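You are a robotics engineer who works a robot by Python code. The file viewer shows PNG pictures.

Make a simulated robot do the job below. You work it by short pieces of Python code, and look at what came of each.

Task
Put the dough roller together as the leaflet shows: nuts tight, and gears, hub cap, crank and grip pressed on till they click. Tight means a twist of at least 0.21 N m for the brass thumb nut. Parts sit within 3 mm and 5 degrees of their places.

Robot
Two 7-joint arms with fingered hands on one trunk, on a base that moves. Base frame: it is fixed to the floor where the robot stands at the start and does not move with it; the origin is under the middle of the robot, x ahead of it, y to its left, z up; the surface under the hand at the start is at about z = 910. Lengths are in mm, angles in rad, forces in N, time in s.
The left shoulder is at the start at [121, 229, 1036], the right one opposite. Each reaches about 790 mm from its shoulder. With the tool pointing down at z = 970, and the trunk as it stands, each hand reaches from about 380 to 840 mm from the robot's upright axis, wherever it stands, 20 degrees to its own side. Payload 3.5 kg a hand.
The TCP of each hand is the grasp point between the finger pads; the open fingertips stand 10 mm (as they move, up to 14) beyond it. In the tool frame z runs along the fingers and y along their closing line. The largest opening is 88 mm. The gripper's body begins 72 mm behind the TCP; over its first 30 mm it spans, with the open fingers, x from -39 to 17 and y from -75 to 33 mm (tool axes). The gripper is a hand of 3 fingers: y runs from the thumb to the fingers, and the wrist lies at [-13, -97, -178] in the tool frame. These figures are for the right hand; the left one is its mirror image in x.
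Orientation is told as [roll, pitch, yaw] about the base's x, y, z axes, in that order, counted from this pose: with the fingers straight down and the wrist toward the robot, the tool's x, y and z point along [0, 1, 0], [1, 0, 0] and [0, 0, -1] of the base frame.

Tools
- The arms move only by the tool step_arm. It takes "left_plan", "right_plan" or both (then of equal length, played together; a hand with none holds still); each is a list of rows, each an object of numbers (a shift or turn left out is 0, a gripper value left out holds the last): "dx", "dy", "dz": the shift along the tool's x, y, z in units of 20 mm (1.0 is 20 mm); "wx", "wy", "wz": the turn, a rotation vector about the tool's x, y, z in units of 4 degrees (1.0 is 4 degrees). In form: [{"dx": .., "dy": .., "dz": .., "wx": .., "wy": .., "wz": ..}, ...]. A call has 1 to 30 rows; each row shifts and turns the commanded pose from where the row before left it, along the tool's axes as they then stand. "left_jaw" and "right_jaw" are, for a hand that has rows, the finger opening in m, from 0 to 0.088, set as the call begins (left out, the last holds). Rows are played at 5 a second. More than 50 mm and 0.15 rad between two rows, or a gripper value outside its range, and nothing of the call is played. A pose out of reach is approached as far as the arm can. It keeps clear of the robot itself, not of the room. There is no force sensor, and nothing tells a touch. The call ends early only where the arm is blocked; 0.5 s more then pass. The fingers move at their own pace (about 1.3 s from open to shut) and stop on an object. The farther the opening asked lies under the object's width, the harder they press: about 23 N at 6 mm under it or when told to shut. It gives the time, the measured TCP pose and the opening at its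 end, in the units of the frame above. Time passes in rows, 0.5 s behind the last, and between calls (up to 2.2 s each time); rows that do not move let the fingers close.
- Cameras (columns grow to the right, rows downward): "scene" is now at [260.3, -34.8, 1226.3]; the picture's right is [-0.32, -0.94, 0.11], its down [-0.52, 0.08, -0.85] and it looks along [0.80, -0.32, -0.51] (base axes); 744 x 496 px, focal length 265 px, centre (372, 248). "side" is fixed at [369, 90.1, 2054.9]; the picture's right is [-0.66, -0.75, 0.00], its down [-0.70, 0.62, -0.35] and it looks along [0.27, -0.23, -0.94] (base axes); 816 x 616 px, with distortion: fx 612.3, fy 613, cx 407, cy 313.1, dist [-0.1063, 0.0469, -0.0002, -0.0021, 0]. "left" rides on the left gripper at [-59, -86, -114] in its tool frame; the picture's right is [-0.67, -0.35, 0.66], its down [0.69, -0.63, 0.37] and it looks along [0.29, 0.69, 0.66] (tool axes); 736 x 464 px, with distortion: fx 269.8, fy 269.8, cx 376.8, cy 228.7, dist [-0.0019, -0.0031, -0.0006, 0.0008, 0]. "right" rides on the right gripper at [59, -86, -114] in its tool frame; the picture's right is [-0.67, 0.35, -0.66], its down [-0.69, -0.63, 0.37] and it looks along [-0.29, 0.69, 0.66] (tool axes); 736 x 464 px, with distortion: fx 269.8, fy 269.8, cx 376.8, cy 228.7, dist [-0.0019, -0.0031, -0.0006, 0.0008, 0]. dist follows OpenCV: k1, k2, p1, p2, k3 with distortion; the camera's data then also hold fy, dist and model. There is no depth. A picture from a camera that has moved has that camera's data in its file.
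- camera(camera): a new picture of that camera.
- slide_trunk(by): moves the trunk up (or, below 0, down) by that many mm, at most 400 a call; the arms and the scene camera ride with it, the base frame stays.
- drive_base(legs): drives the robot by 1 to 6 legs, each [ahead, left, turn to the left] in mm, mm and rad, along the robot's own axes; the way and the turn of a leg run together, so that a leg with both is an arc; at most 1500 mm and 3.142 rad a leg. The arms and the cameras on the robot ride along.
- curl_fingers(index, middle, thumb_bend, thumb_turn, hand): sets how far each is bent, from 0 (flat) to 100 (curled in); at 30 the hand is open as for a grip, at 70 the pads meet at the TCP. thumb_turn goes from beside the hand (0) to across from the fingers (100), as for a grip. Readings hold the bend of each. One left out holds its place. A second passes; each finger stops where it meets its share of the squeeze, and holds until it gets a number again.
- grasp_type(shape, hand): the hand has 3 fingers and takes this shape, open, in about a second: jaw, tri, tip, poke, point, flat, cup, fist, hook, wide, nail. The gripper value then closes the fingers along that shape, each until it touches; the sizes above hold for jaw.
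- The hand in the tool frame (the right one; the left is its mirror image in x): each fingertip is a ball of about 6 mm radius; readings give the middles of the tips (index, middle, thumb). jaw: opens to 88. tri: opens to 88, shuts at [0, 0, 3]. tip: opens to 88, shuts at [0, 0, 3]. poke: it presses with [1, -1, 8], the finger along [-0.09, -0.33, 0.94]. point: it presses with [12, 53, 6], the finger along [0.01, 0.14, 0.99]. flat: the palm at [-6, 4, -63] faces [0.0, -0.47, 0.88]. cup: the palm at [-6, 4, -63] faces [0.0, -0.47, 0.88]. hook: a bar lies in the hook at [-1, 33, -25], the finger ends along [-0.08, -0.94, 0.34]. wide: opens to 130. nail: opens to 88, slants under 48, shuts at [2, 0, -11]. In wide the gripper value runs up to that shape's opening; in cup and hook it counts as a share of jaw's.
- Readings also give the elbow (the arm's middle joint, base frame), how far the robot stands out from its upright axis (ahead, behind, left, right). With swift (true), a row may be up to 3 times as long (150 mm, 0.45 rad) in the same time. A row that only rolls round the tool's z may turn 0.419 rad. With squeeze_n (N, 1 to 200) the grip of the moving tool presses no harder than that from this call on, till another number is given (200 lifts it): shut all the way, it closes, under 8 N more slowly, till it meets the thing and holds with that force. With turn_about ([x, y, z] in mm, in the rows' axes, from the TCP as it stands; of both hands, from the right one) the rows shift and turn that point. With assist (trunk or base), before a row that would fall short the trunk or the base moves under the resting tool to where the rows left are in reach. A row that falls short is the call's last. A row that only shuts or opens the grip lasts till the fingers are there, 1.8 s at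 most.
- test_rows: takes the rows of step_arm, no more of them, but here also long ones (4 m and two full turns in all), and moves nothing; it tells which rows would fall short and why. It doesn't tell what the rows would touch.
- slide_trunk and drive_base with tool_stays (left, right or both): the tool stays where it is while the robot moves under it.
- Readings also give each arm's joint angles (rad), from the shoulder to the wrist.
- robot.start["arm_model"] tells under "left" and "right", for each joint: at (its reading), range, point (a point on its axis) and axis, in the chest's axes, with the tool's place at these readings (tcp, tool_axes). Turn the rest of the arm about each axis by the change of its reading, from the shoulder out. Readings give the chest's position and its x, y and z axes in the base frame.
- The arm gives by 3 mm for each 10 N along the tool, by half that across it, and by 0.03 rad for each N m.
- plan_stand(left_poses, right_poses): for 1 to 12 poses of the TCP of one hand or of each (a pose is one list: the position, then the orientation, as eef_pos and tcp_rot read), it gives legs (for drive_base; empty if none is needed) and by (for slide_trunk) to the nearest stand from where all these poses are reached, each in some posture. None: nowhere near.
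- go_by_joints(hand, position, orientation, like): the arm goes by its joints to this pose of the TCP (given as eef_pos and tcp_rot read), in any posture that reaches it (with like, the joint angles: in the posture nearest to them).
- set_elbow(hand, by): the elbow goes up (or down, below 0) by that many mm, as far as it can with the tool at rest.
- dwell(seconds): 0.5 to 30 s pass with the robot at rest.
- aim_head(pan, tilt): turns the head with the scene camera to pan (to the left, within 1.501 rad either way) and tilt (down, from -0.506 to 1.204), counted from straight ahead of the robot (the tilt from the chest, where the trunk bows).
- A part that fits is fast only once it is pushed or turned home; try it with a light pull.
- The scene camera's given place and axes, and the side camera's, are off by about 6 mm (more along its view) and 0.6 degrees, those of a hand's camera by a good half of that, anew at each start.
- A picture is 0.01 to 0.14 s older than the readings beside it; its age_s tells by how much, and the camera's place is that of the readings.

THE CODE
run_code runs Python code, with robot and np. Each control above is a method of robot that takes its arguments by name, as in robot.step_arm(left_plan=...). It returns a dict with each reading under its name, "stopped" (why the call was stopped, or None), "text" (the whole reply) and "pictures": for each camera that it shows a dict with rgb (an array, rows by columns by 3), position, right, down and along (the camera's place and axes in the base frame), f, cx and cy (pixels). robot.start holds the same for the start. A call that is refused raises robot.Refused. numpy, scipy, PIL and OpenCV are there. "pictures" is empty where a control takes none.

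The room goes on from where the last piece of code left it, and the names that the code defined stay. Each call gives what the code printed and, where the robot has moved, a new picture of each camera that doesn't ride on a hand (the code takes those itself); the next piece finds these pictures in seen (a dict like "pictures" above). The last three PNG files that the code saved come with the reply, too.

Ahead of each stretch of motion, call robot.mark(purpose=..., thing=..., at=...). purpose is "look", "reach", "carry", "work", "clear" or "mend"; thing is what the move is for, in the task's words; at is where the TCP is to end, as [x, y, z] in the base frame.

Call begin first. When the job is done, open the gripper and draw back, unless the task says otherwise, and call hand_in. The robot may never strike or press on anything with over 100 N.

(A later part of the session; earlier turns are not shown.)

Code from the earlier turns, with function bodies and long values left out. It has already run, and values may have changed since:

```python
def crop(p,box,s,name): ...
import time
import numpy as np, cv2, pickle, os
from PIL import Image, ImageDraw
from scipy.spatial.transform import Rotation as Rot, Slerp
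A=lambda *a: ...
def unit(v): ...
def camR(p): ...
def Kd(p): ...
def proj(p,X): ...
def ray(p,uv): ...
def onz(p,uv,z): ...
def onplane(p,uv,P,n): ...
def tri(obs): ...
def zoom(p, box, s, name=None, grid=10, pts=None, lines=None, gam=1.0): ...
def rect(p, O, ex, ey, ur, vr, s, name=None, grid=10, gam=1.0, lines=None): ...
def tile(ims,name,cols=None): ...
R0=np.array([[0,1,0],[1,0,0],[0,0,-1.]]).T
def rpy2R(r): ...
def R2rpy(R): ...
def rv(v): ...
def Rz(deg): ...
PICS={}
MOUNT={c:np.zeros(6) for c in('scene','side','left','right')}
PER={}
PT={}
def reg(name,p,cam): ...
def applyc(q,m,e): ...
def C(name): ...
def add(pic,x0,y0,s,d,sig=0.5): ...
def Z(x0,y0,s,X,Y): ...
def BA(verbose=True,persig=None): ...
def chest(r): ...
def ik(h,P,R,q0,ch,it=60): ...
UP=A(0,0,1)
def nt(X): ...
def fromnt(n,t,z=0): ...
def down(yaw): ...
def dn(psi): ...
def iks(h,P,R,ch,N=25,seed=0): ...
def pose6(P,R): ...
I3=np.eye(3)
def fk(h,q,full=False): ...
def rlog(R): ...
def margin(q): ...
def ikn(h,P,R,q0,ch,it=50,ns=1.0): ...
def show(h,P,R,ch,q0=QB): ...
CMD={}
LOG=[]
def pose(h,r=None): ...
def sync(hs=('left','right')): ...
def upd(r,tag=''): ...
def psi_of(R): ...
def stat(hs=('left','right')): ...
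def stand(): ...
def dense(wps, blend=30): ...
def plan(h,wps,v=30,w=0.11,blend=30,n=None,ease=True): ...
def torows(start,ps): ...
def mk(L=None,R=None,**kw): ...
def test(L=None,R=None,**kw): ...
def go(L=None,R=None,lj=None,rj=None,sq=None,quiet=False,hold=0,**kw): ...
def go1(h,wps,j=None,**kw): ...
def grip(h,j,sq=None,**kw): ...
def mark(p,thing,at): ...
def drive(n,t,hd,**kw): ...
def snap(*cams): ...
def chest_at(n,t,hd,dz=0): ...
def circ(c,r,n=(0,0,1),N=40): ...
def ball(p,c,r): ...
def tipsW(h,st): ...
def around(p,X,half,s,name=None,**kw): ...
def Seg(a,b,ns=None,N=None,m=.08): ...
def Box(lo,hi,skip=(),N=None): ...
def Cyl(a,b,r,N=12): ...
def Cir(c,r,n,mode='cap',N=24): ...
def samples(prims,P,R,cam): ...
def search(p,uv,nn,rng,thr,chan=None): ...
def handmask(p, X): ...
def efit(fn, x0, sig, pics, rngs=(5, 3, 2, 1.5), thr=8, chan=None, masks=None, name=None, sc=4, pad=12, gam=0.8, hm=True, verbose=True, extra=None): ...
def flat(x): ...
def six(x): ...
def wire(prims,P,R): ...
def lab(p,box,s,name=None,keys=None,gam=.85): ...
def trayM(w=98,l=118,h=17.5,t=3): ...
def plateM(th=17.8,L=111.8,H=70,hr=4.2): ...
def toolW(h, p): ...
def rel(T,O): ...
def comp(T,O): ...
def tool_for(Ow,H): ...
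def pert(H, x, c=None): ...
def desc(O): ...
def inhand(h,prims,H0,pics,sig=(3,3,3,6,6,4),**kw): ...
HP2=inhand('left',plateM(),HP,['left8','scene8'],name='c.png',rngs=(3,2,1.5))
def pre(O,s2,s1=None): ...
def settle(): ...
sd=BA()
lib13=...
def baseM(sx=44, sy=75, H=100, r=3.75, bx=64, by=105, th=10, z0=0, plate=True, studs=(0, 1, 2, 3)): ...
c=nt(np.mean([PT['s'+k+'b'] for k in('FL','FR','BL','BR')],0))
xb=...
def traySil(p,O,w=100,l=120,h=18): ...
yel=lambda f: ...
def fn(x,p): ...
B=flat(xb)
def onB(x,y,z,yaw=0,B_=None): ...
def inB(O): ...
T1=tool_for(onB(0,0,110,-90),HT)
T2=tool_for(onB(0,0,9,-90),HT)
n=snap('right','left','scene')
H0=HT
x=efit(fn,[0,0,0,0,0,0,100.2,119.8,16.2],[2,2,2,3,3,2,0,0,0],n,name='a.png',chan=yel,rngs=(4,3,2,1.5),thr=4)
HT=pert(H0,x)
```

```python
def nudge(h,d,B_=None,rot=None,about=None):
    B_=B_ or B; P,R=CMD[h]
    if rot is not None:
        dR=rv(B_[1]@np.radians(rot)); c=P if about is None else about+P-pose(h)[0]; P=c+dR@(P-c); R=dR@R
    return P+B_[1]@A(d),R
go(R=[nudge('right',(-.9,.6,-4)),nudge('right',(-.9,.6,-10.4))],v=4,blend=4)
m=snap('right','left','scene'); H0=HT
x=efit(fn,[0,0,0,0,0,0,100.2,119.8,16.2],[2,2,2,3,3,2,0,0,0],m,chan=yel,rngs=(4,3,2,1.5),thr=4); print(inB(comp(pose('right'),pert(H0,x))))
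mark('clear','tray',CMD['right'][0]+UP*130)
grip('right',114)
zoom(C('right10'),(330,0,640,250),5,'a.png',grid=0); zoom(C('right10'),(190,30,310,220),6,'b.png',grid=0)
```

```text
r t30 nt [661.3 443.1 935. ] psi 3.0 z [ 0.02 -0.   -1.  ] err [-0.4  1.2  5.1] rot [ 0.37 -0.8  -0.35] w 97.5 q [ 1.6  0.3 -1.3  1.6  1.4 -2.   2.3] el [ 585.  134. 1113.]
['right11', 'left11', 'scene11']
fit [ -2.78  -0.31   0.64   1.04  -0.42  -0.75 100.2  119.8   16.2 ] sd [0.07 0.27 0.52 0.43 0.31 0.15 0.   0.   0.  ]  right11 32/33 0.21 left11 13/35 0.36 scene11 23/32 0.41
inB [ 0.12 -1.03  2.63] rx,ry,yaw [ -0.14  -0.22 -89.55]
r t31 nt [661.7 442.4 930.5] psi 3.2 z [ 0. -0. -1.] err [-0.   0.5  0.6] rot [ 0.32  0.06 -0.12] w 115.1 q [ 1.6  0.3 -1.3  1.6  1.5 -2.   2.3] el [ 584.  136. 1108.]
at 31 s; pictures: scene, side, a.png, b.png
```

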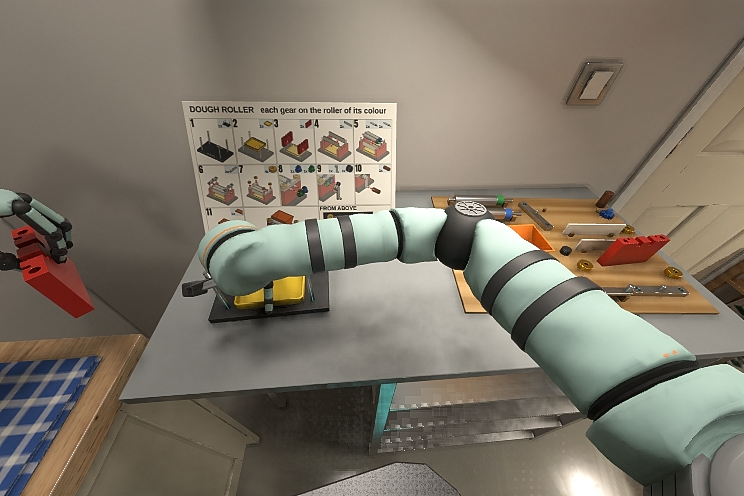

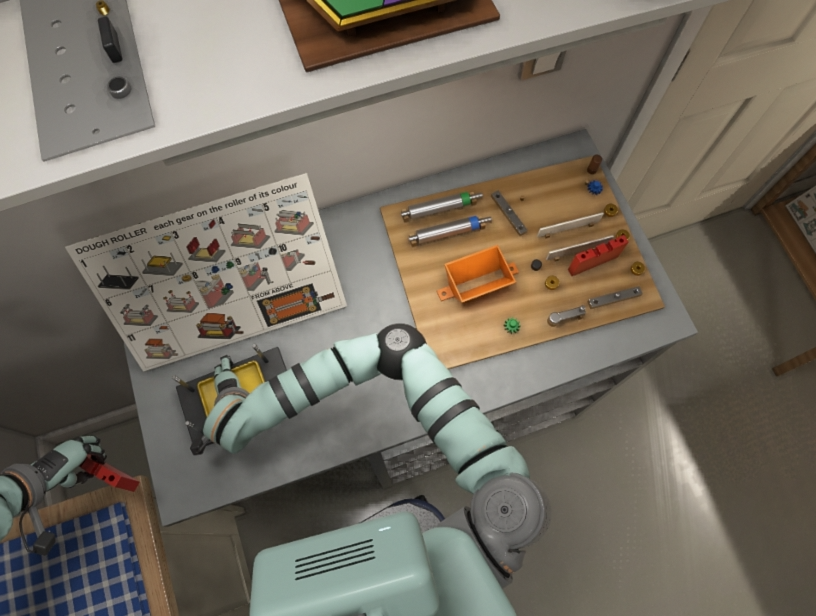

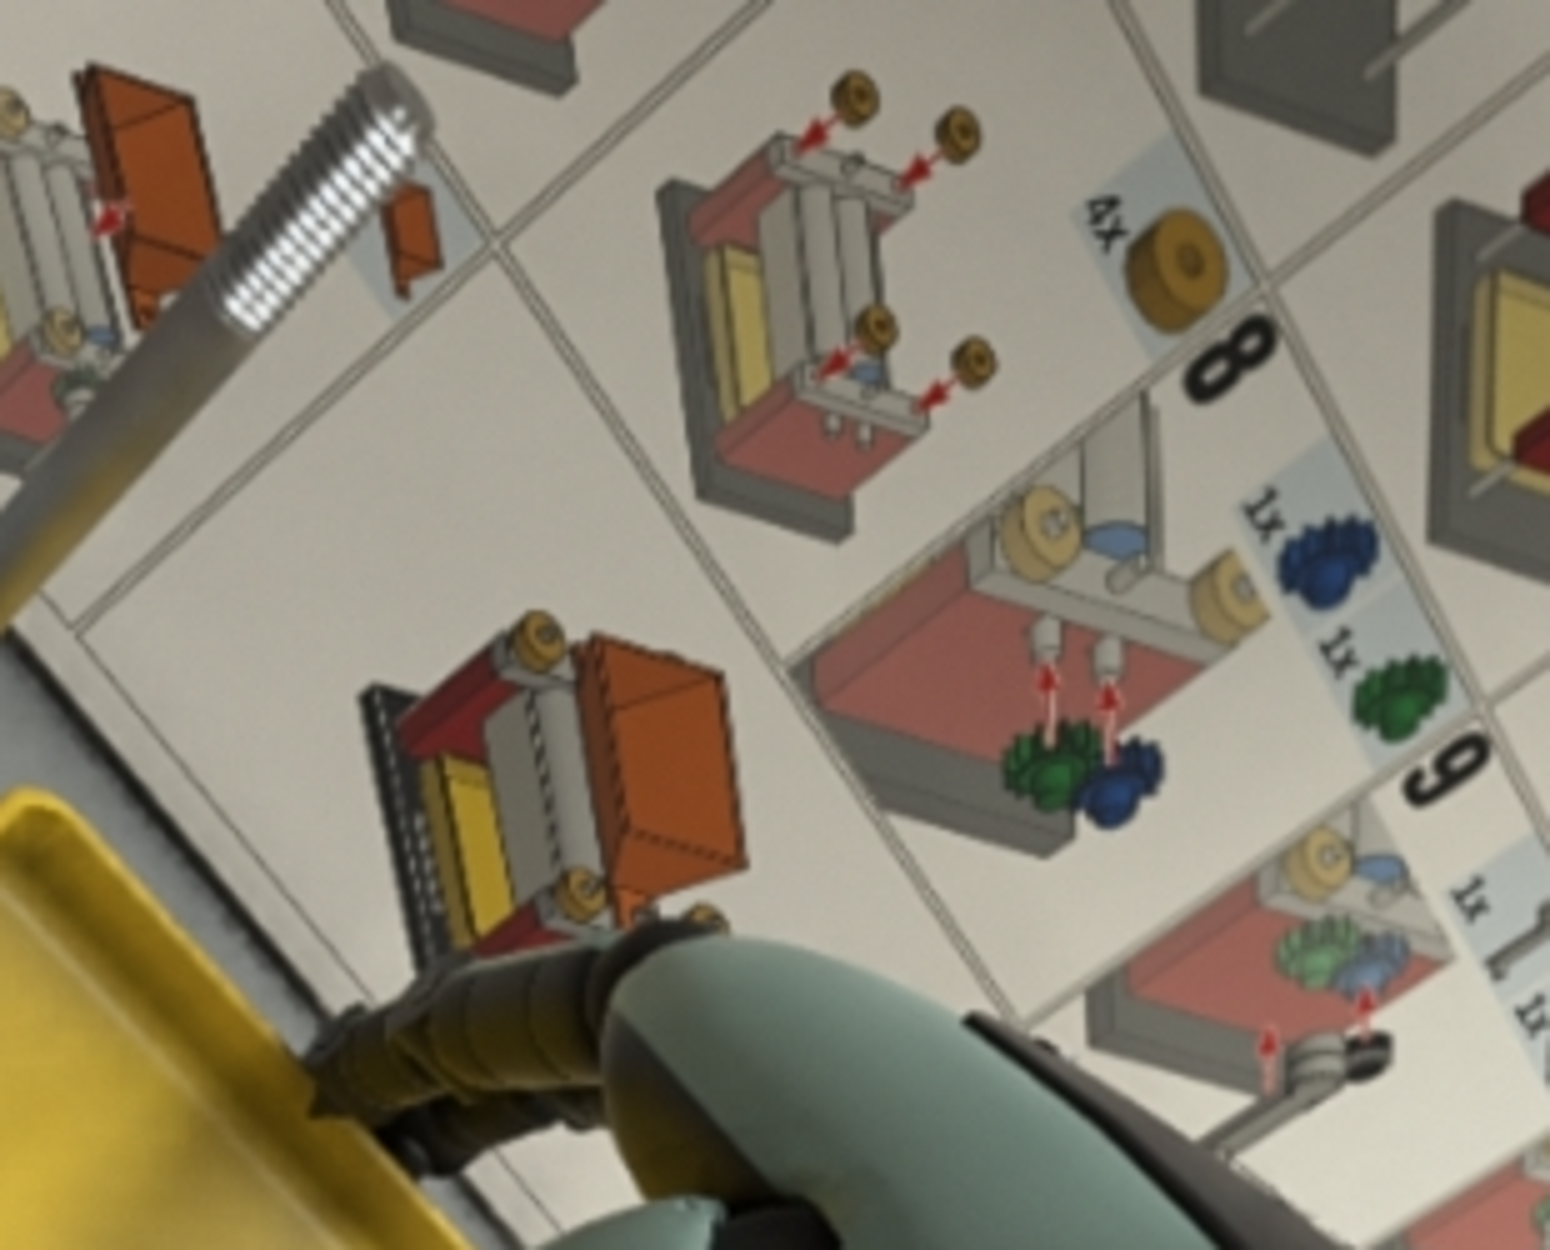

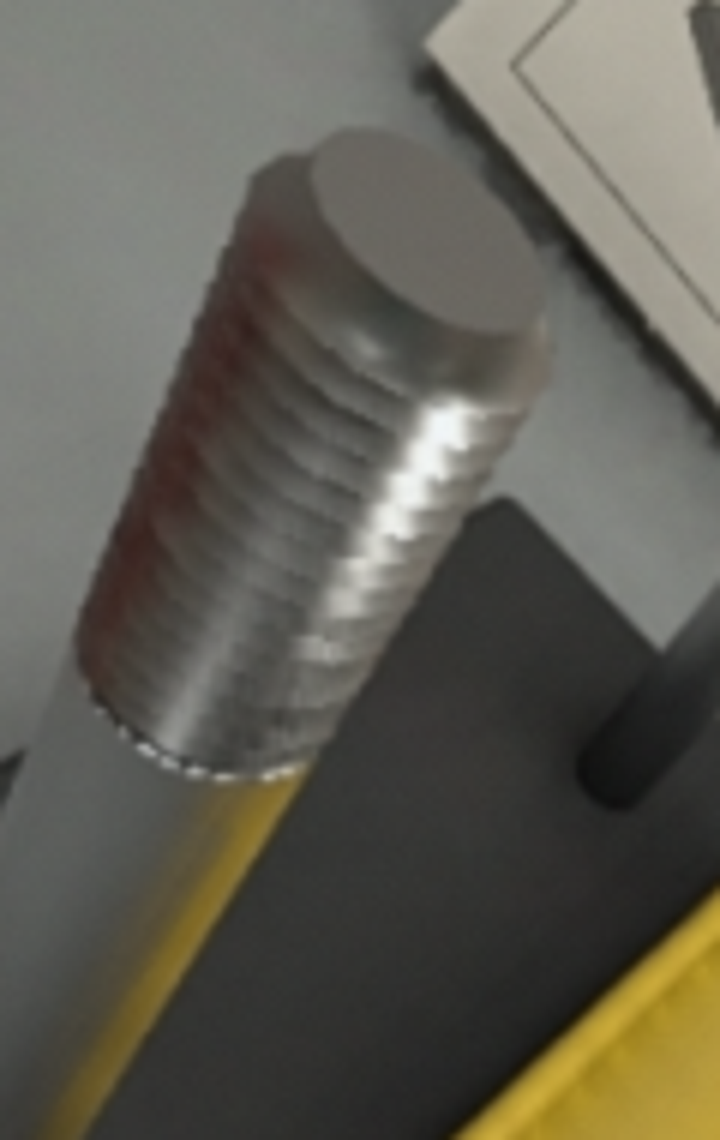

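```python
lib14=r'''
_CM={h:rel(pose(h,PICS[h+'0']['st']),(PICS[h+'0']['nomP'],PICS[h+'0']['nomR'])) for h in('left','right')}
def vcam(h,T):
    q=dict(PICS[h+'0']); q['nomP'],q['nomR']=comp(T,_CM[h]); return applyc(q,MOUNT[h],np.zeros(6))
def vis(h,T,X):
    p=vcam(h,T); X=A(X); print(h,'cam',nt(p['position']).round(),'px',proj(p,X).round().tolist(),'d',np.linalg.norm(X-p['position'],axis=1).round())
'''
open('lib14.py','w').write(lib14); exec(lib14)
X=[onB(-44,-75,100)[0],onB(44,-75,100)[0],onB(-44,-75,0)[0],onB(44,-75,0)[0],onB(0,-75,170)[0]]
for n_,t,z,psi in [(640,240,1000,20),(660,230,1000,35),(680,230,990,45),(620,250,1000,10)]:
    print(n_,t,z,psi,end=' '); vis('right',(fromnt(n_,t,z),dn(psi)),X)
HP=inhand('left',plateM(hr=4.4),HP2,['left11','scene11'],name='a.png',rngs=(8,5,3,2,1.5))
print(HP[0],desc(comp(pose('left'),HP)))
TL=tool_for(onB(0,-75,112,-90),HP); print(nt(TL[0]),psi_of(TL[1])); vis('left',TL,X)
```

```text
640 240 1000 20 right cam [ 540.  271. 1115.] px [[229.0, 44.0], [350.0, 58.0], [185.0, 164.0], [286.0, 143.0], [389.0, -89.0]] d [156. 217. 229. 274. 161.]
660 230 1000 35 right cam [ 555.  234. 1115.] px [[246.0, 22.0], [369.0, 70.0], [200.0, 141.0], [303.0, 147.0], [404.0, -78.0]] d [175. 226. 243. 281. 176.]
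680 230 990 45 right cam [ 576.  215. 1105.] px [[259.0, -6.0], [385.0, 69.0], [208.0, 124.0], [314.0, 148.0], [427.0, -97.0]] d [179. 221. 241. 274. 179.]
620 250 1000 10 right cam [ 527.  297. 1115.] px [[241.0, 68.0], [345.0, 53.0], [193.0, 179.0], [282.0, 140.0], [393.0, -82.0]] d [149. 217. 224. 274. 157.]
fit [-1.78 -1.49  2.07  3.29 -2.46 -2.92] sd [0.04 0.04 0.06 0.08 0.07 0.05]  left11 94/102 0.27 scene11 145/148 0.26
[ 0.17 -6.15 53.7 ] nt [ 568.31  652.06 1057.05]  rx,ry,yaw [  0.59   1.77 -43.03]
[ 664.83  366.39 1089.6 ] -90.00932617130124
left cam [ 610.  453. 1197.] px [[499.0, 264.0], [406.0, 346.0], [540.0, 299.0], [467.0, 358.0], [384.0, 280.0]] d [193. 215. 287. 302. 143.]
at 31 s; pictures: a.png
```

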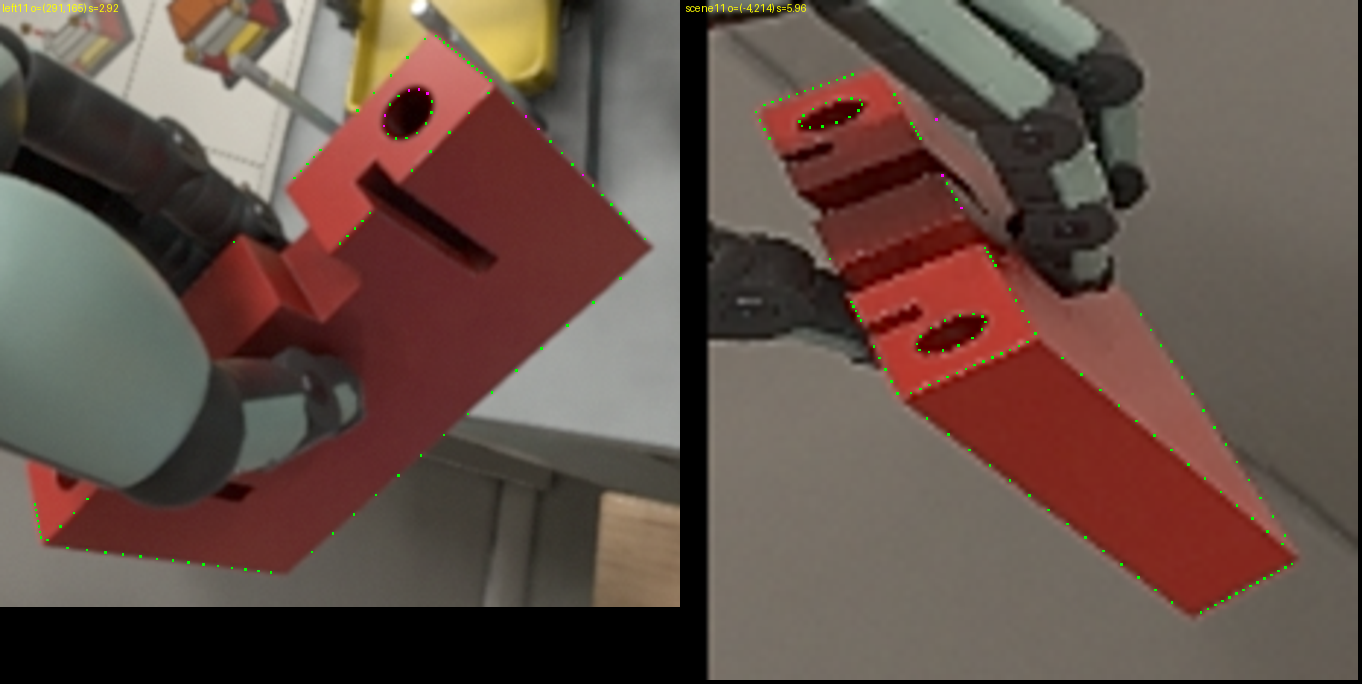

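```python
def tilt(psi,pitch=0,roll=0): return Rz(psi-21.4)@rv([0,-np.radians(pitch),0])@rv([np.radians(roll),0,0])@R0   # pitch>0: fingers point forward
VR=(fromnt(665,215,1040),tilt(30,15)); vis('right',VR,X)
WR=[(CMD['right'][0]+UP*125,CMD['right'][1]),(fromnt(665,300,1065),tilt(20,8)),VR]
TL=tool_for(onB(0,-75,110,-90),HP)
WL=[(fromnt(625,520,1120),dn(-70)),(TL[0]+UP*22,TL[1]),TL]
t=test(R=WR,blend=50); t2=test(L=WL,blend=50)
if t.startswith('every') and t2.startswith('every'):
    mark('clear','tray',VR[0]); go(R=WR,blend=50,v=28)
    mark('carry','side plate',TL[0]); go(L=WL,blend=50,v=24)
    n=snap('left','right','scene','side')
    tile([zoom(C(n[0]),(0,0,736,464),1.1,grid=0),zoom(C(n[1]),(0,0,736,464),1.1,grid=0)],'a.png')
```

```text
right cam [ 538.  214. 1129.] px [[170.0, 71.0], [288.0, 110.0], [118.0, 180.0], [231.0, 181.0], [302.0, 3.0]] d [204. 255. 270. 310. 204.]
test 14 rows: every row is in reach
right fingertips at the last pose, as now bent (base frame): [[754.0, -28.0, 1061.0], [759.0, -41.0, 1061.0], [636.0, -51.0, 1029.0]]
test 13 rows: every row is in reach
left fingertips at the last pose, as now bent (base frame): [[743.0, 91.0, 1085.0], [756.0, 83.0, 1085.0], [757.0, 111.0, 1085.0]]
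r t35 nt [ 664.9  216.4 1038.9] psi 30.2 z [ 0.22  0.13 -0.97] err [-0.1  1.4 -1.1] rot [0.17 0.15 0.23] w 115.1 q [ 1.   1.2 -0.6  2.4  1.4 -1.6  1.5] el [ 508. -136. 1103.]
l t40 nt [ 663.9  367.3 1087.2] psi -90.0 z [-0.01 -0.04 -1.  ] err [-1.   0.9 -0.4] rot [ 0.02  0.07 -0.03] w 10.6 q [ 1.7  0.8 -1.1  1.5  2.5 -1.5 -0.2] el [ 480.  672. 1194.]
['left12', 'right12', 'scene12', 'side12']
at 40 s; pictures: scene, side, a.png
```

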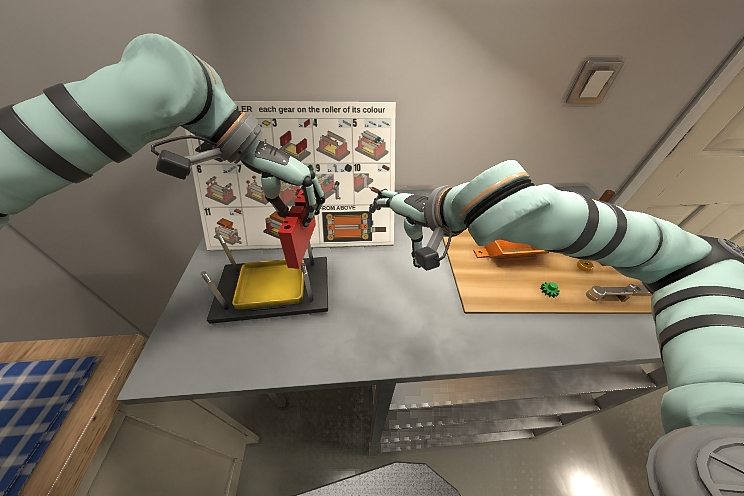

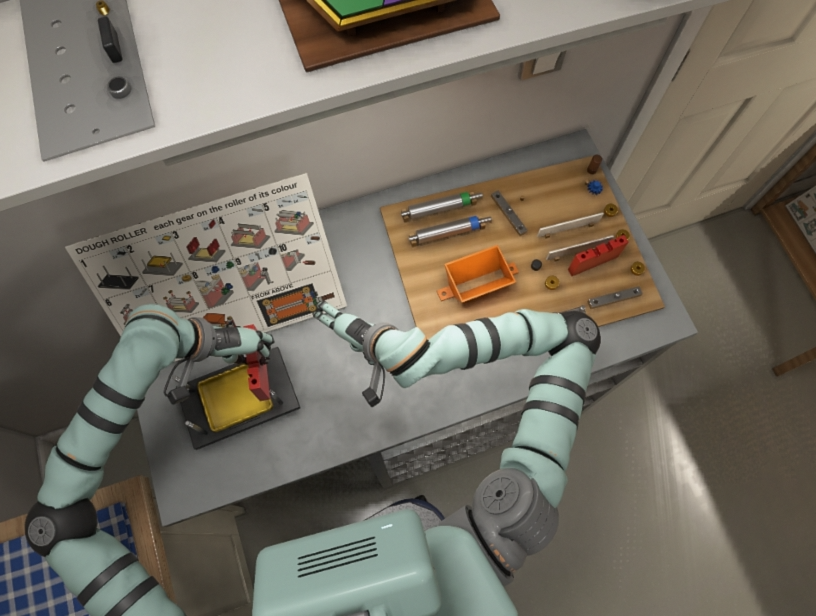

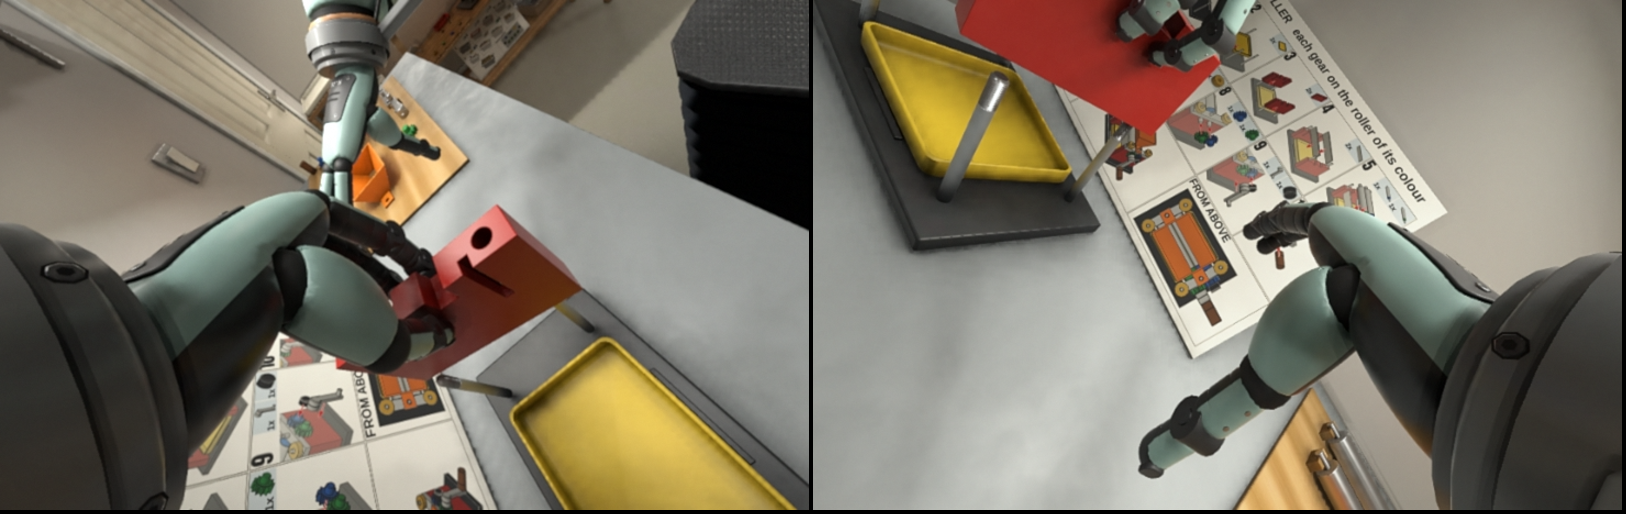

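```python
lib15=r'''
red=lambda f:100*(f[...,0]-f[...,1]*1.0)/(f.sum(-1)+30)*3
def boxocc(O,lo,hi,grow=1.0):
    def m(p,X,uv):
        c=O[1].T@(p['position']-O[0]); D=(X-O[0])@O[1]-c; D=np.where(np.abs(D)<1e-9,1e-9,D)
        t0=(A(lo)-grow-c)/D; t1=(A(hi)+grow-c)/D; a=np.minimum(t0,t1).max(1); b=np.maximum(t0,t1).min(1)
        return ~((a<b)&(a<1-2.5*grow/np.linalg.norm(D,axis=1))&(b>0))
    return m
def allm(*ms): return lambda p,X,uv: np.all([m(p,X,uv) for m in ms],0) if ms else np.ones(len(X),bool)
def locate(nm,models,sig=(.7,.7,.7,2.5,2.5,2.5),**kw):
    # correct one picture's pose against fixed models
    PER[nm]=np.zeros(6); p=C(nm); c=p['position']
    def fn(x,p):
        dR=rv(-x[3:]/1000); return [(pr,c+dR@(P-c-x[:3]),dR@R) for pr,P,R in (models(p) if callable(models) else models)]
    kw.setdefault('rngs',(3,2,1.5,1.2)); kw.setdefault('thr',5)
    x=efit(fn,np.zeros(6),sig,[p],**kw); PER[nm]=x.copy(); return x
def wfit(prims,O,pics,sig=(4,4,4,8,8,8),c=(0,0,0),**kw):
    f=lambda x:comp(O,pert((np.zeros(3),I3),x,A(c)))
    x=efit(lambda x,p:[(prims(p,f(x)) if callable(prims) else prims,*f(x))],np.zeros(6),sig,pics,**kw); return f(x)
'''
open('lib15.py','w').write(lib15); exec(lib15)
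O=comp(pose('left'),HP)
O=wfit(plateM(hr=4.4),O,['left12','right12','scene12','side12'],c=(0,0,50),chan=red,rngs=(16,12,8,5,3),thr=3)
O=wfit(plateM(hr=4.4),O,['left12','right12','scene12','side12'],c=(0,0,50),rngs=(3,2,1.5),name='a.png'); print(inB(O))
```

```text
fit [  0.99  -1.12  -0.52  -2.73  -0.29 -11.76] sd [0.06 0.04 0.06 0.05 0.09 0.08]  left12 79/117 0.38 right12 23/149 0.47 scene12 107/120 0.30 side12 68/109 0.40
fit [-0.06 -0.31 -0.07  0.07  0.4   0.14] sd [0.05 0.06 0.07 0.07 0.1  0.07]  left12 74/118 0.34 right12 48/149 0.41 scene12 117/120 0.23 side12 79/109 0.40
inB [ -4.66 -74.62 109.08] rx,ry,yaw [  -2.69   -0.16 -101.67]
at 40 s; pictures: a.png
```

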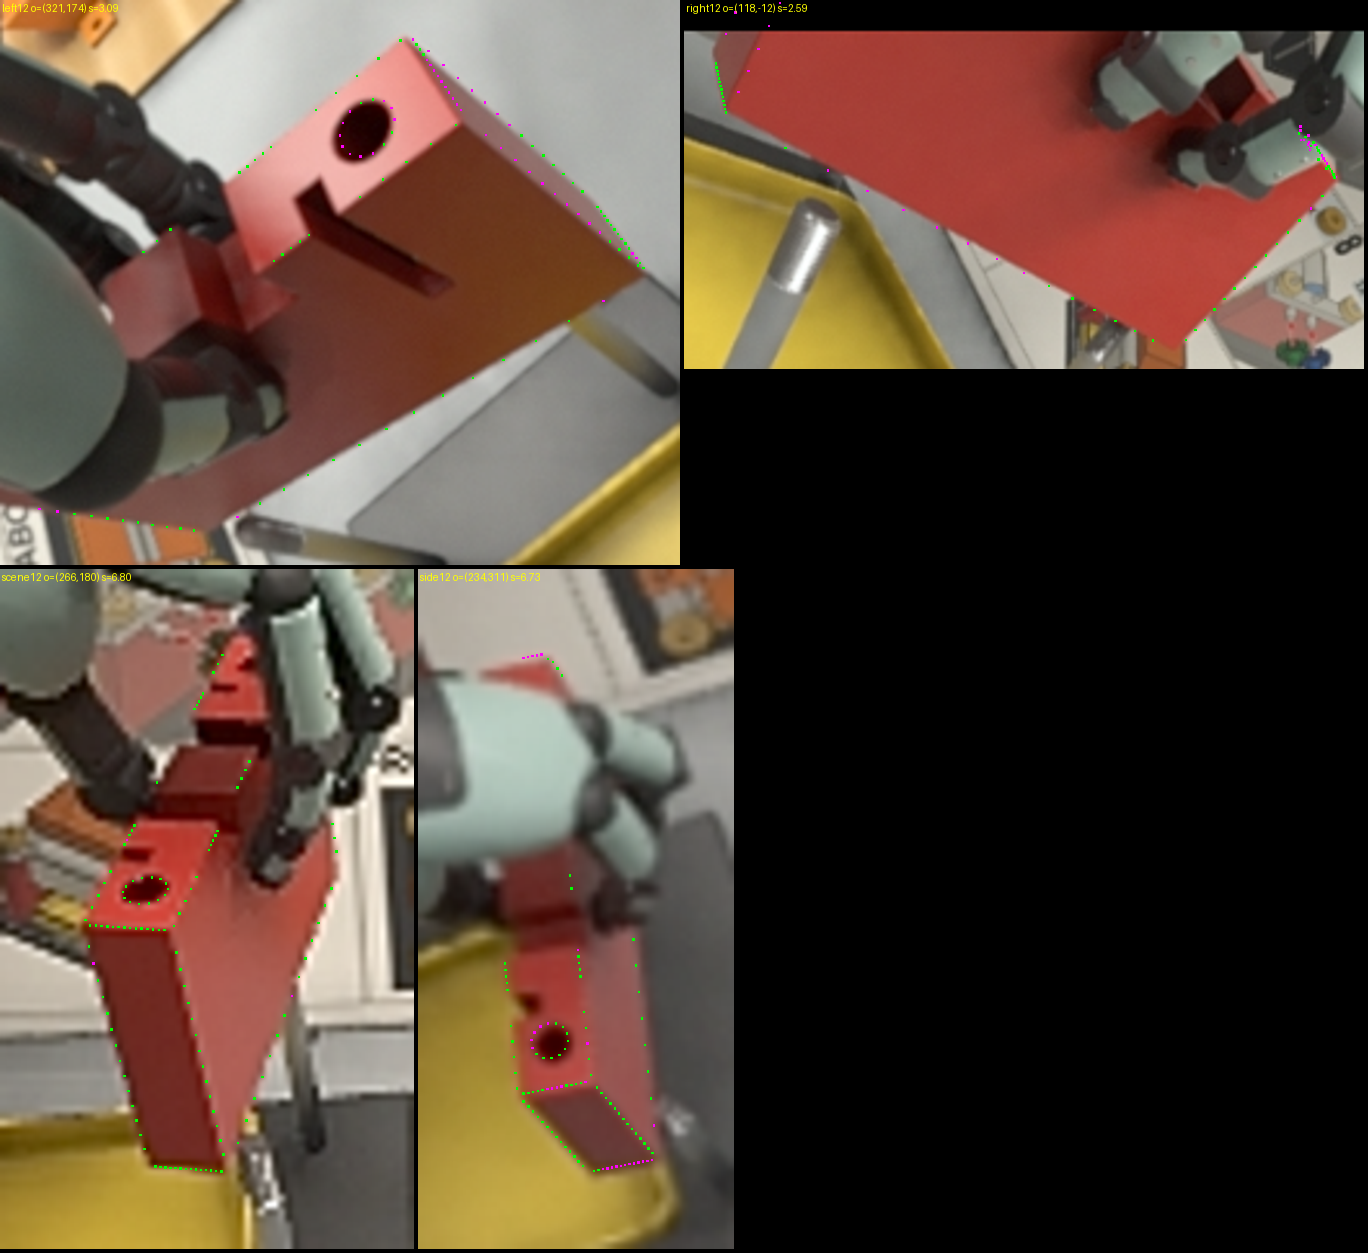

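```python
for t,s in LOG[5:]: print(t,s['t'],s['left_gripper_width'],s['left_bend'],s['left_fingertips'],'|',s['right_gripper_width'],s['right_bend'],s['right_fingertips'])
n=snap('left','right','scene','side')
print([np.abs(PICS[a]['rgb'].astype(int)-PICS[b]['rgb']).mean() for a,b in zip(n,['left12','right12','scene12','side12'])])
p=C('scene13'); T=tipsW('left',p['st'])
tile([around(C(k),T.mean(0),hf,s,grid=0,lines=[ball(C(k),c,6) for c in T]) for k,hf,s in(('scene13',35,8),('side13',30,9),('left13',70,4),('right13',70,4))],'a.png',2)
```

```text
go 13.8 37.2 [54.0, 54.0, 52.0, 100.0] [[-4.7, 24.4, 2.5], [8.4, 24.0, 2.4], [-0.2, -25.2, 2.2]] | 111.1 [22.0, 22.0, 0.0, 100.0] [[5.6, 61.1, -4.8], [-9.2, 61.2, -3.9], [-0.7, -62.9, -4.8]]
go 15.1 13.7 [65.0, 65.0, 62.0, 100.0] [[-5.1, 11.9, 2.7], [10.2, 11.8, 2.7], [0.6, -13.2, 1.6]] | 102.5 [28.0, 27.0, 8.0, 99.0] [[4.9, 55.0, -1.2], [-9.3, 54.6, -0.2], [0.2, -55.6, -1.9]]
go 17.1 12.3 [65.0, 65.0, 62.0, 100.0] [[-5.1, 11.0, 3.0], [10.2, 11.8, 2.7], [0.6, -13.2, 1.6]] | 100.1 [29.0, 28.0, 18.0, 97.0] [[5.3, 53.5, -0.8], [-8.6, 54.1, 0.3], [-0.5, -54.6, -1.3]]
go 22.0 11.6 [67.0, 64.0, 62.0, 100.0] [[-7.9, 8.5, 3.3], [9.3, 12.4, 2.8], [2.0, -13.6, 2.4]] | 97.1 [29.0, 28.0, 19.0, 97.0] [[4.8, 53.3, -0.1], [-9.6, 53.6, 1.2], [-0.3, -56.0, -1.3]]
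drive 25.3 12.0 [65.0, 66.0, 62.0, 100.0] [[-6.0, 11.1, 3.3], [8.7, 10.9, 2.1], [-0.7, -14.6, 1.9]] | 97.7 [29.0, 28.0, 38.0, 97.0] [[5.3, 53.2, -1.8], [-9.6, 53.6, 1.2], [1.5, -55.4, -0.6]]
dwell 26.1 11.7 [65.0, 65.0, 63.0, 100.0] [[-6.0, 11.1, 3.3], [9.6, 12.0, 2.8], [1.3, -13.2, 2.5]] | 97.7 [29.0, 28.0, 38.0, 97.0] [[5.3, 53.2, -1.8], [-9.6, 53.6, 1.2], [1.5, -55.4, -0.6]]
go 28.6 11.6 [66.0, 65.0, 63.0, 100.0] [[-6.0, 11.1, 3.3], [9.6, 12.0, 2.8], [-0.6, -14.0, 1.6]] | 97.7 [29.0, 28.0, 38.0, 97.0] [[5.3, 53.2, -1.8], [-9.6, 53.6, 1.2], [1.5, -55.4, -0.6]]
go 30.0 11.7 [66.0, 66.0, 63.0, 100.0] [[-6.0, 11.1, 3.3], [9.4, 11.3, 3.1], [-0.7, -14.4, 1.9]] | 97.5 [30.0, 28.0, 17.0, 97.0] [[4.2, 53.7, -0.2], [-10.0, 53.2, 0.8], [-1.2, -55.8, -0.5]]
go 31.4 11.6 [67.0, 65.0, 62.0, 100.0] [[-6.0, 10.2, 3.3], [8.8, 12.1, 3.1], [-0.1, -14.0, 1.3]] | 115.1 [21.0, 21.0, 0.0, 100.0] [[4.3, 62.2, -6.1], [-9.2, 64.1, -5.0], [-0.1, -63.6, -6.3]]
go 35.4 12.1 [67.0, 65.0, 62.0, 100.0] [[-1.9, 10.1, 3.5], [10.1, 11.0, 2.9], [1.9, -13.7, 1.8]] | 115.1 [21.0, 21.0, 0.0, 100.0] [[4.3, 62.2, -6.1], [-8.3, 63.5, -4.9], [-0.1, -63.6, -6.3]]
go 39.8 10.6 [67.0, 64.0, 62.0, 100.0] [[-9.0, 9.5, 3.9], [11.5, 12.8, 4.4], [0.0, -14.7, 2.8]] | 115.1 [21.0, 21.0, 0.0, 100.0] [[4.3, 62.2, -6.1], [-8.3, 63.5, -4.9], [-0.1, -63.6, -6.3]]
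['left13', 'right13', 'scene13', 'side13']
[np.float64(1.9340310313593203), np.float64(2.748586644177911), np.float64(0.8201408761128454), np.float64(0.8007716344113402)]
scene13 origin (266, 182) s 8
side13 origin (226, 326) s 9
left13 origin (318, 203) s 4
right13 origin (225, -44) s 4
at 40 s; pictures: a.png
```

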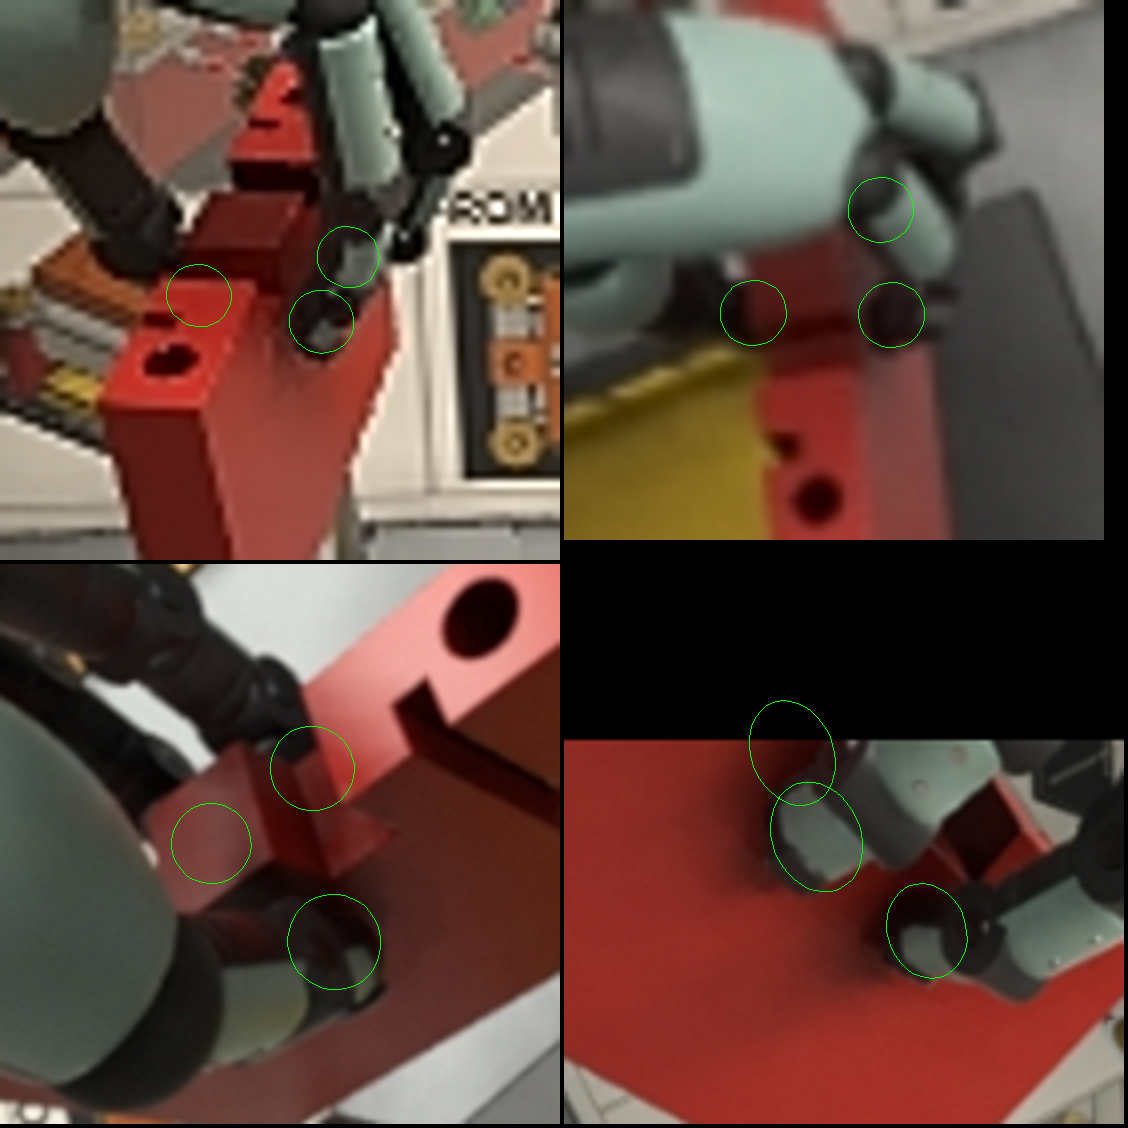

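```python
def plate_now(O,cams=('left','right','scene'),name=None,wide=True):
    n=snap(*cams)
    if wide: O=wfit(plateM(hr=4.4),O,n,c=(0,0,50),chan=red,rngs=(14,10,6,3),thr=3,verbose=False)
    O=wfit(plateM(hr=4.4),O,n,c=(0,0,50),rngs=(3,2,1.5),name=name,verbose=bool(name)); print(inB(O)); return O
O=plate_now(O)
mark('carry','side plate',CMD['left'][0])
for i in range(3):
    r=go(L=[CMD['left']],sq=10,quiet=True,hold=1); print(r['t'],r['left_gripper_width'],r['left_fingertips'])
    O=plate_now(O)
```

```text
['left14', 'right14', 'scene14']
inB [ -4.61 -74.5  109.26] rx,ry,yaw [  -3.05   -0.22 -101.86]
40.7 13.4 [[-5.0, 11.1, 2.8], [10.0, 12.6, 2.6], [0.0, -14.7, 2.8]]
['left15', 'right15', 'scene15']
inB [ -2.43 -75.66 109.27] rx,ry,yaw [ -1.41  -0.24 -94.52]
41.3 13.3 [[-6.2, 9.8, 3.6], [10.0, 12.6, 2.6], [-0.2, -15.2, 3.1]]
['left16', 'right16', 'scene16']
inB [ -2.48 -76.28 109.15] rx,ry,yaw [ -1.42  -1.22 -94.74]
42.2 14.0 [[-4.9, 11.2, 2.2], [10.0, 12.6, 2.6], [0.7, -15.2, 2.0]]
['left17', 'right17', 'scene17']
inB [ -1.49 -75.72 109.12] rx,ry,yaw [ -0.72  -0.21 -94.73]
at 42 s; pictures: scene, side
```

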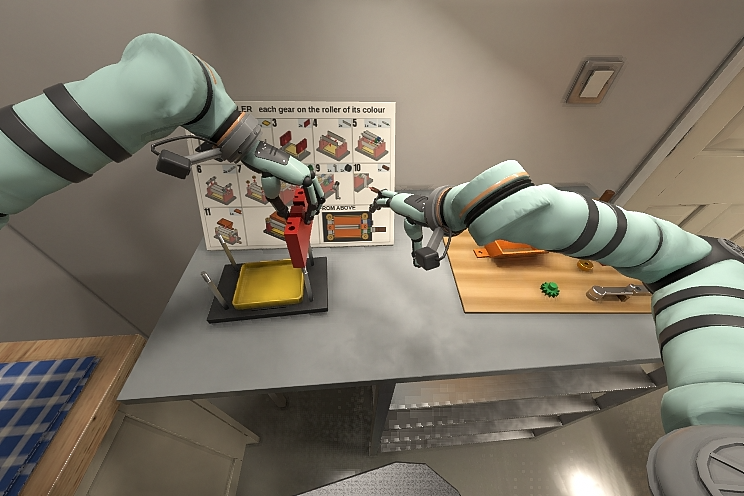

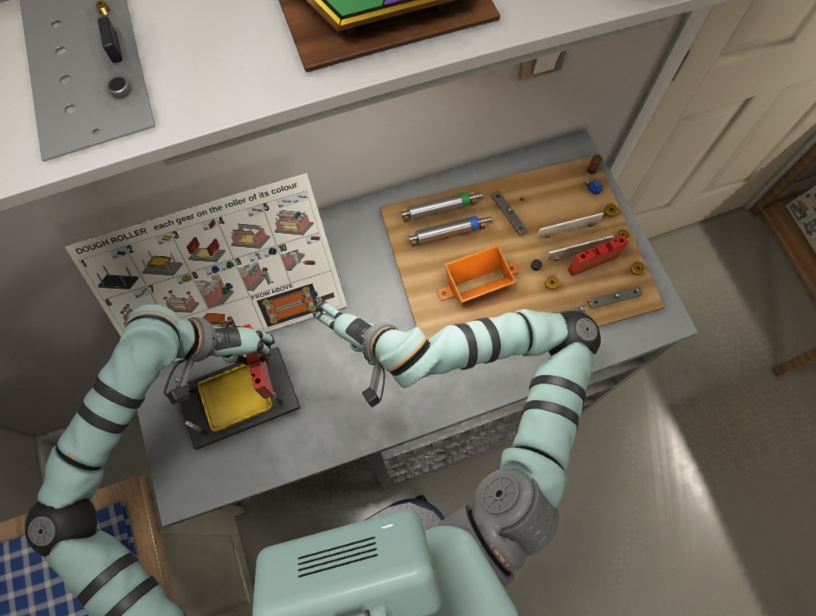

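```python
for i in range(3):
    r=go(L=[CMD['left']],sq=6,quiet=True); print(r['t'],r['left_gripper_width'],r['left_fingertips'])
    O=plate_now(O,wide=(i==0))
    if rel(B,O)[0][2]<107.5: 
        go(L=[CMD['left']],sq=10,quiet=True); break
```

```text
42.9 13.2 [[-5.9, 10.8, 2.6], [10.3, 13.1, 2.5], [0.4, -15.1, 2.6]]
['left18', 'right18', 'scene18']
inB [ -1.63 -75.03 108.77] rx,ry,yaw [ -0.93   0.16 -95.83]
43.2 13.7 [[-5.9, 10.8, 2.6], [10.3, 13.1, 2.5], [0.4, -15.1, 2.6]]
['left19', 'right19', 'scene19']
inB [ -1.86 -75.43 108.96] rx,ry,yaw [ -1.04  -0.27 -95.98]
43.5 13.7 [[-5.9, 10.8, 2.6], [10.3, 13.1, 2.5], [0.4, -15.1, 2.6]]
['left20', 'right20', 'scene20']
inB [ -1.74 -75.43 108.96] rx,ry,yaw [ -0.98  -0.23 -96.  ]
at 44 s; pictures: scene, side
```

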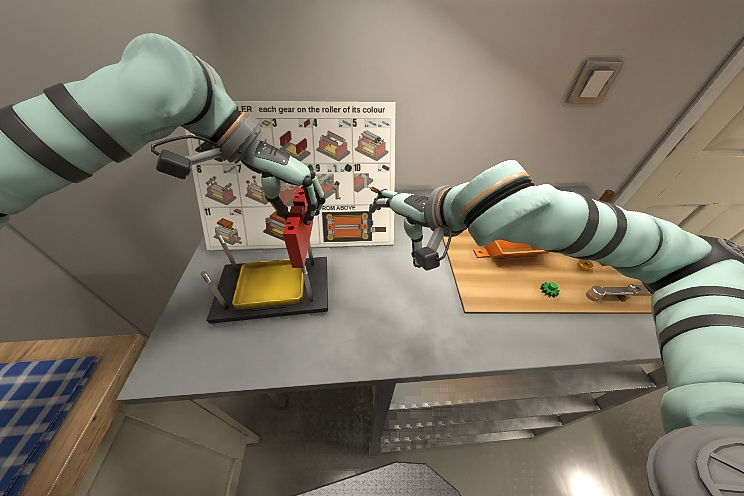

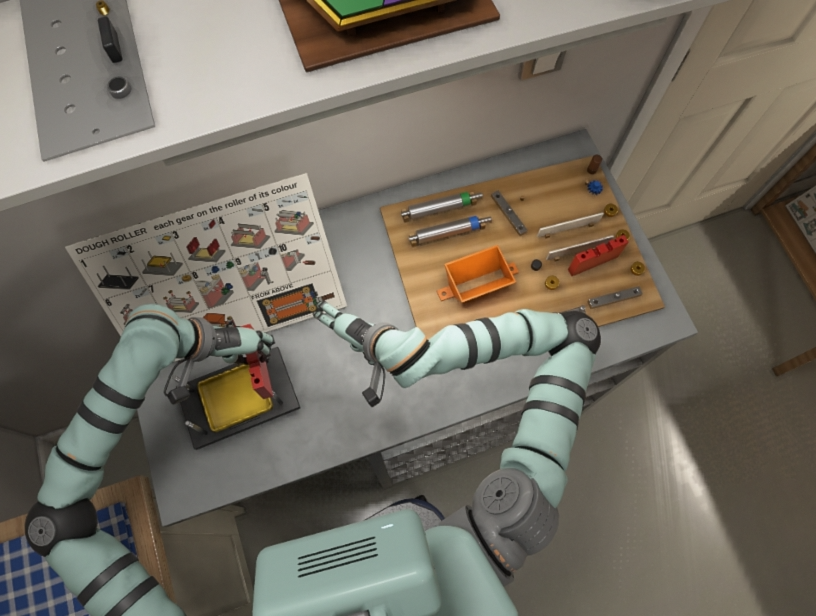

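```python
lib16=r'''
def joint(prims,O,pics,fixed,sig=(2,2,2,3,3,3),c=(0,0,0),psig=(.6,.6,.6,2.5,2.5,2.5),**kw):
    # object pose plus a small correction of each picture; fixed: models with known poses
    ps=[C(n) for n in pics]; idx={n:i for i,n in enumerate(pics)}; f=lambda x:comp(O,pert((np.zeros(3),I3),x[:6],A(c)))
    def fn(x,p):
        e=x[6+6*idx[p['name']]:][:6]; dR=rv(-e[3:]/1000); cp=p['position']; Ox=f(x)
        ms=list(fixed(p) if callable(fixed) else fixed)+[(prims(p,Ox) if callable(prims) else prims,*Ox)]
        return [(pr,cp+dR@(P-cp-e[:3]),dR@R) for pr,P,R in ms]
    kw.setdefault('rngs',(3,2,1.3)); kw.setdefault('thr',5)
    x=efit(fn,np.zeros(6+6*len(pics)),np.r_[sig,np.tile(psig,len(pics))],ps,verbose=False,**kw)
    for n in pics: PER[n]=PER[n]+x[6+6*idx[n]:][:6]
    print(' per',{n:PER[n].round(1).tolist() for n in pics}); return f(x)
def baseM(sx=44,sy=75,H=100,r=3.85,bx=64.2,by=104.7,th=12,z0=0,plate=True,studs=(0,1,2,3)):
    o=Box((-bx,-by,-th),(bx,by,0),N=20) if plate else []
    o=[q for q in o if abs((q[2]-q[1])[2])<1]
    for i,(a,b) in enumerate(((-1,1),(-1,-1),(1,1),(1,-1))):
        if i in studs: o+=[Cyl((a*sx,b*sy,z0+3),(a*sx,b*sy,H-2),r,N=16)]
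    return o
'''
open('lib16.py','w').write(lib16); exec(lib16)
OT=onB(0,-1,0,-90)
def fn(x,p): Ox=comp(OT,pert((np.zeros(3),I3),x)); return [(traySil(p,Ox,100.2,119.8,16.2),*Ox)]
x=efit(fn,np.zeros(6),[3,3,1,1,1,2],['left20','right20','scene20','side13'],chan=yel,rngs=(4,3,2,1.5),thr=4); OT=comp(OT,pert((np.zeros(3),I3),x)); print('tray',inB(OT))
mT=boxocc(OT,(-60,-50,0),(60,50,16))
t0=time.time()
O=joint(plateM(hr=4.4),O,['left20','right20','scene20'],[(baseM(),*B)],c=(0,0,20),masks=allm(mT,boxocc(O,(-9,-56,0),(9,56,70),-.01)),name='a.png',sc=4.4); print(inB(O),time.time()-t0)
```

```text
fit [-1.53 -0.24  2.19 -0.05  0.34  0.66] sd [0.09 0.08 0.11 0.18 0.12 0.14]  left20 32/64 0.32 right20 60/64 0.30 scene20 58/64 0.29 side13 47/61 0.25
tray inB [-0.24  0.53  2.19] rx,ry,yaw [ -0.05   0.34 -89.34]
 per {'left20': [-0.9, -0.2, -0.6, 0.6, 3.0, -3.4], 'right20': [-0.6, 1.0, -0.4, 2.2, 0.4, -3.6], 'scene20': [0.1, -0.1, -0.2, 0.6, -0.5, -1.0]}
inB [  0.83 -82.39 106.45] rx,ry,yaw [  1.75  -7.68 -99.32] 23.852272033691406
at 44 s; pictures: none, as the robot has not moved
```

```python
lib17=r'''
def boxocc(O,lo,hi,grow=1.5,own=1.5):
    lo,hi=A(lo),A(hi)
    def m(p,X,uv):
        c=O[1].T@(p['position']-O[0]); Y=(X-O[0])@O[1]; D=Y-c; D=np.where(np.abs(D)<1e-9,1e-9,D)
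        t0=(lo-grow-c)/D; t1=(hi+grow-c)/D; a=np.minimum(t0,t1).max(1); b=np.maximum(t0,t1).min(1)
        mine=((Y>lo-own)&(Y<hi+own)).all(1) if own else np.zeros(len(X),bool)
        return mine|~((a<b)&(a<1)&(b>0))
    return m
_N=[0]
def nm(): _N[0]+=1; return 'v%d.png'%_N[0]
'''
open('lib17.py','w').write(lib17); exec(lib17)
N_=['left20','right20','scene20']
for k in N_: PER[k]=np.zeros(6)
O=comp(B,(A(-1.74,-75.43,108.96),Rot.from_euler('xyz',[-.98,-.23,-96],degrees=True).as_matrix()))
mT=boxocc(OT,(-60,-50,-2),(60,50,16),own=0)
O=joint(plateM(hr=4.4),O,N_,[(baseM(),*B)],c=(0,0,20),masks=allm(mT,boxocc(O,(-9,-56,0),(9,56,70))),name=nm(),sc=4.6); print(inB(O))
```

```text
per {'left20': [-0.8, -0.3, -0.3, 1.3, 3.7, -2.5], 'right20': [-0.7, 0.9, -0.5, 2.6, -0.1, -3.7], 'scene20': [0.1, 0.2, 0.0, 0.1, -0.4, -1.1]}
inB [ -2.62 -75.8  109.32] rx,ry,yaw [ -0.92  -0.44 -96.13]
at 44 s; pictures: none, as the robot has not moved
```

```python
lib18=r'''
def tile(ims,name,cols=None):
    cols=cols or len(ims)
    while cols>1 and max(sum(i.width+4 for i in ims[k:k+cols]) for k in range(0,len(ims),cols))>1700: cols-=1
    rows=[ims[i:i+cols] for i in range(0,len(ims),cols)]
    W=max(sum(i.width+4 for i in r) for r in rows);H=sum(max(i.height for i in r)+4 for r in rows)
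    o=Image.new('RGB',(W,H));y=0
    for r in rows:
        x=0
        for i in r: o.paste(i,(x,y)); x+=i.width+4
        y+=max(i.height for i in r)+4
    if max(W,H)>1700: k=1700/max(W,H); o=o.resize((int(W*k),int(H*k)),Image.LANCZOS); print('tile scaled',k)
    o.save(name)
'''
open('lib18.py','w').write(lib18); exec(lib18)
im=Image.open('v1.png'); print(im.size); w=im.width//3
tile([im.crop((0,0,w,im.height)),im.crop((w,0,2*w,im.height)),im.crop((2*w,0,3*w,im.height))],nm(),2)
```

```text
(2321, 785)
at 44 s; pictures: v2.png
```

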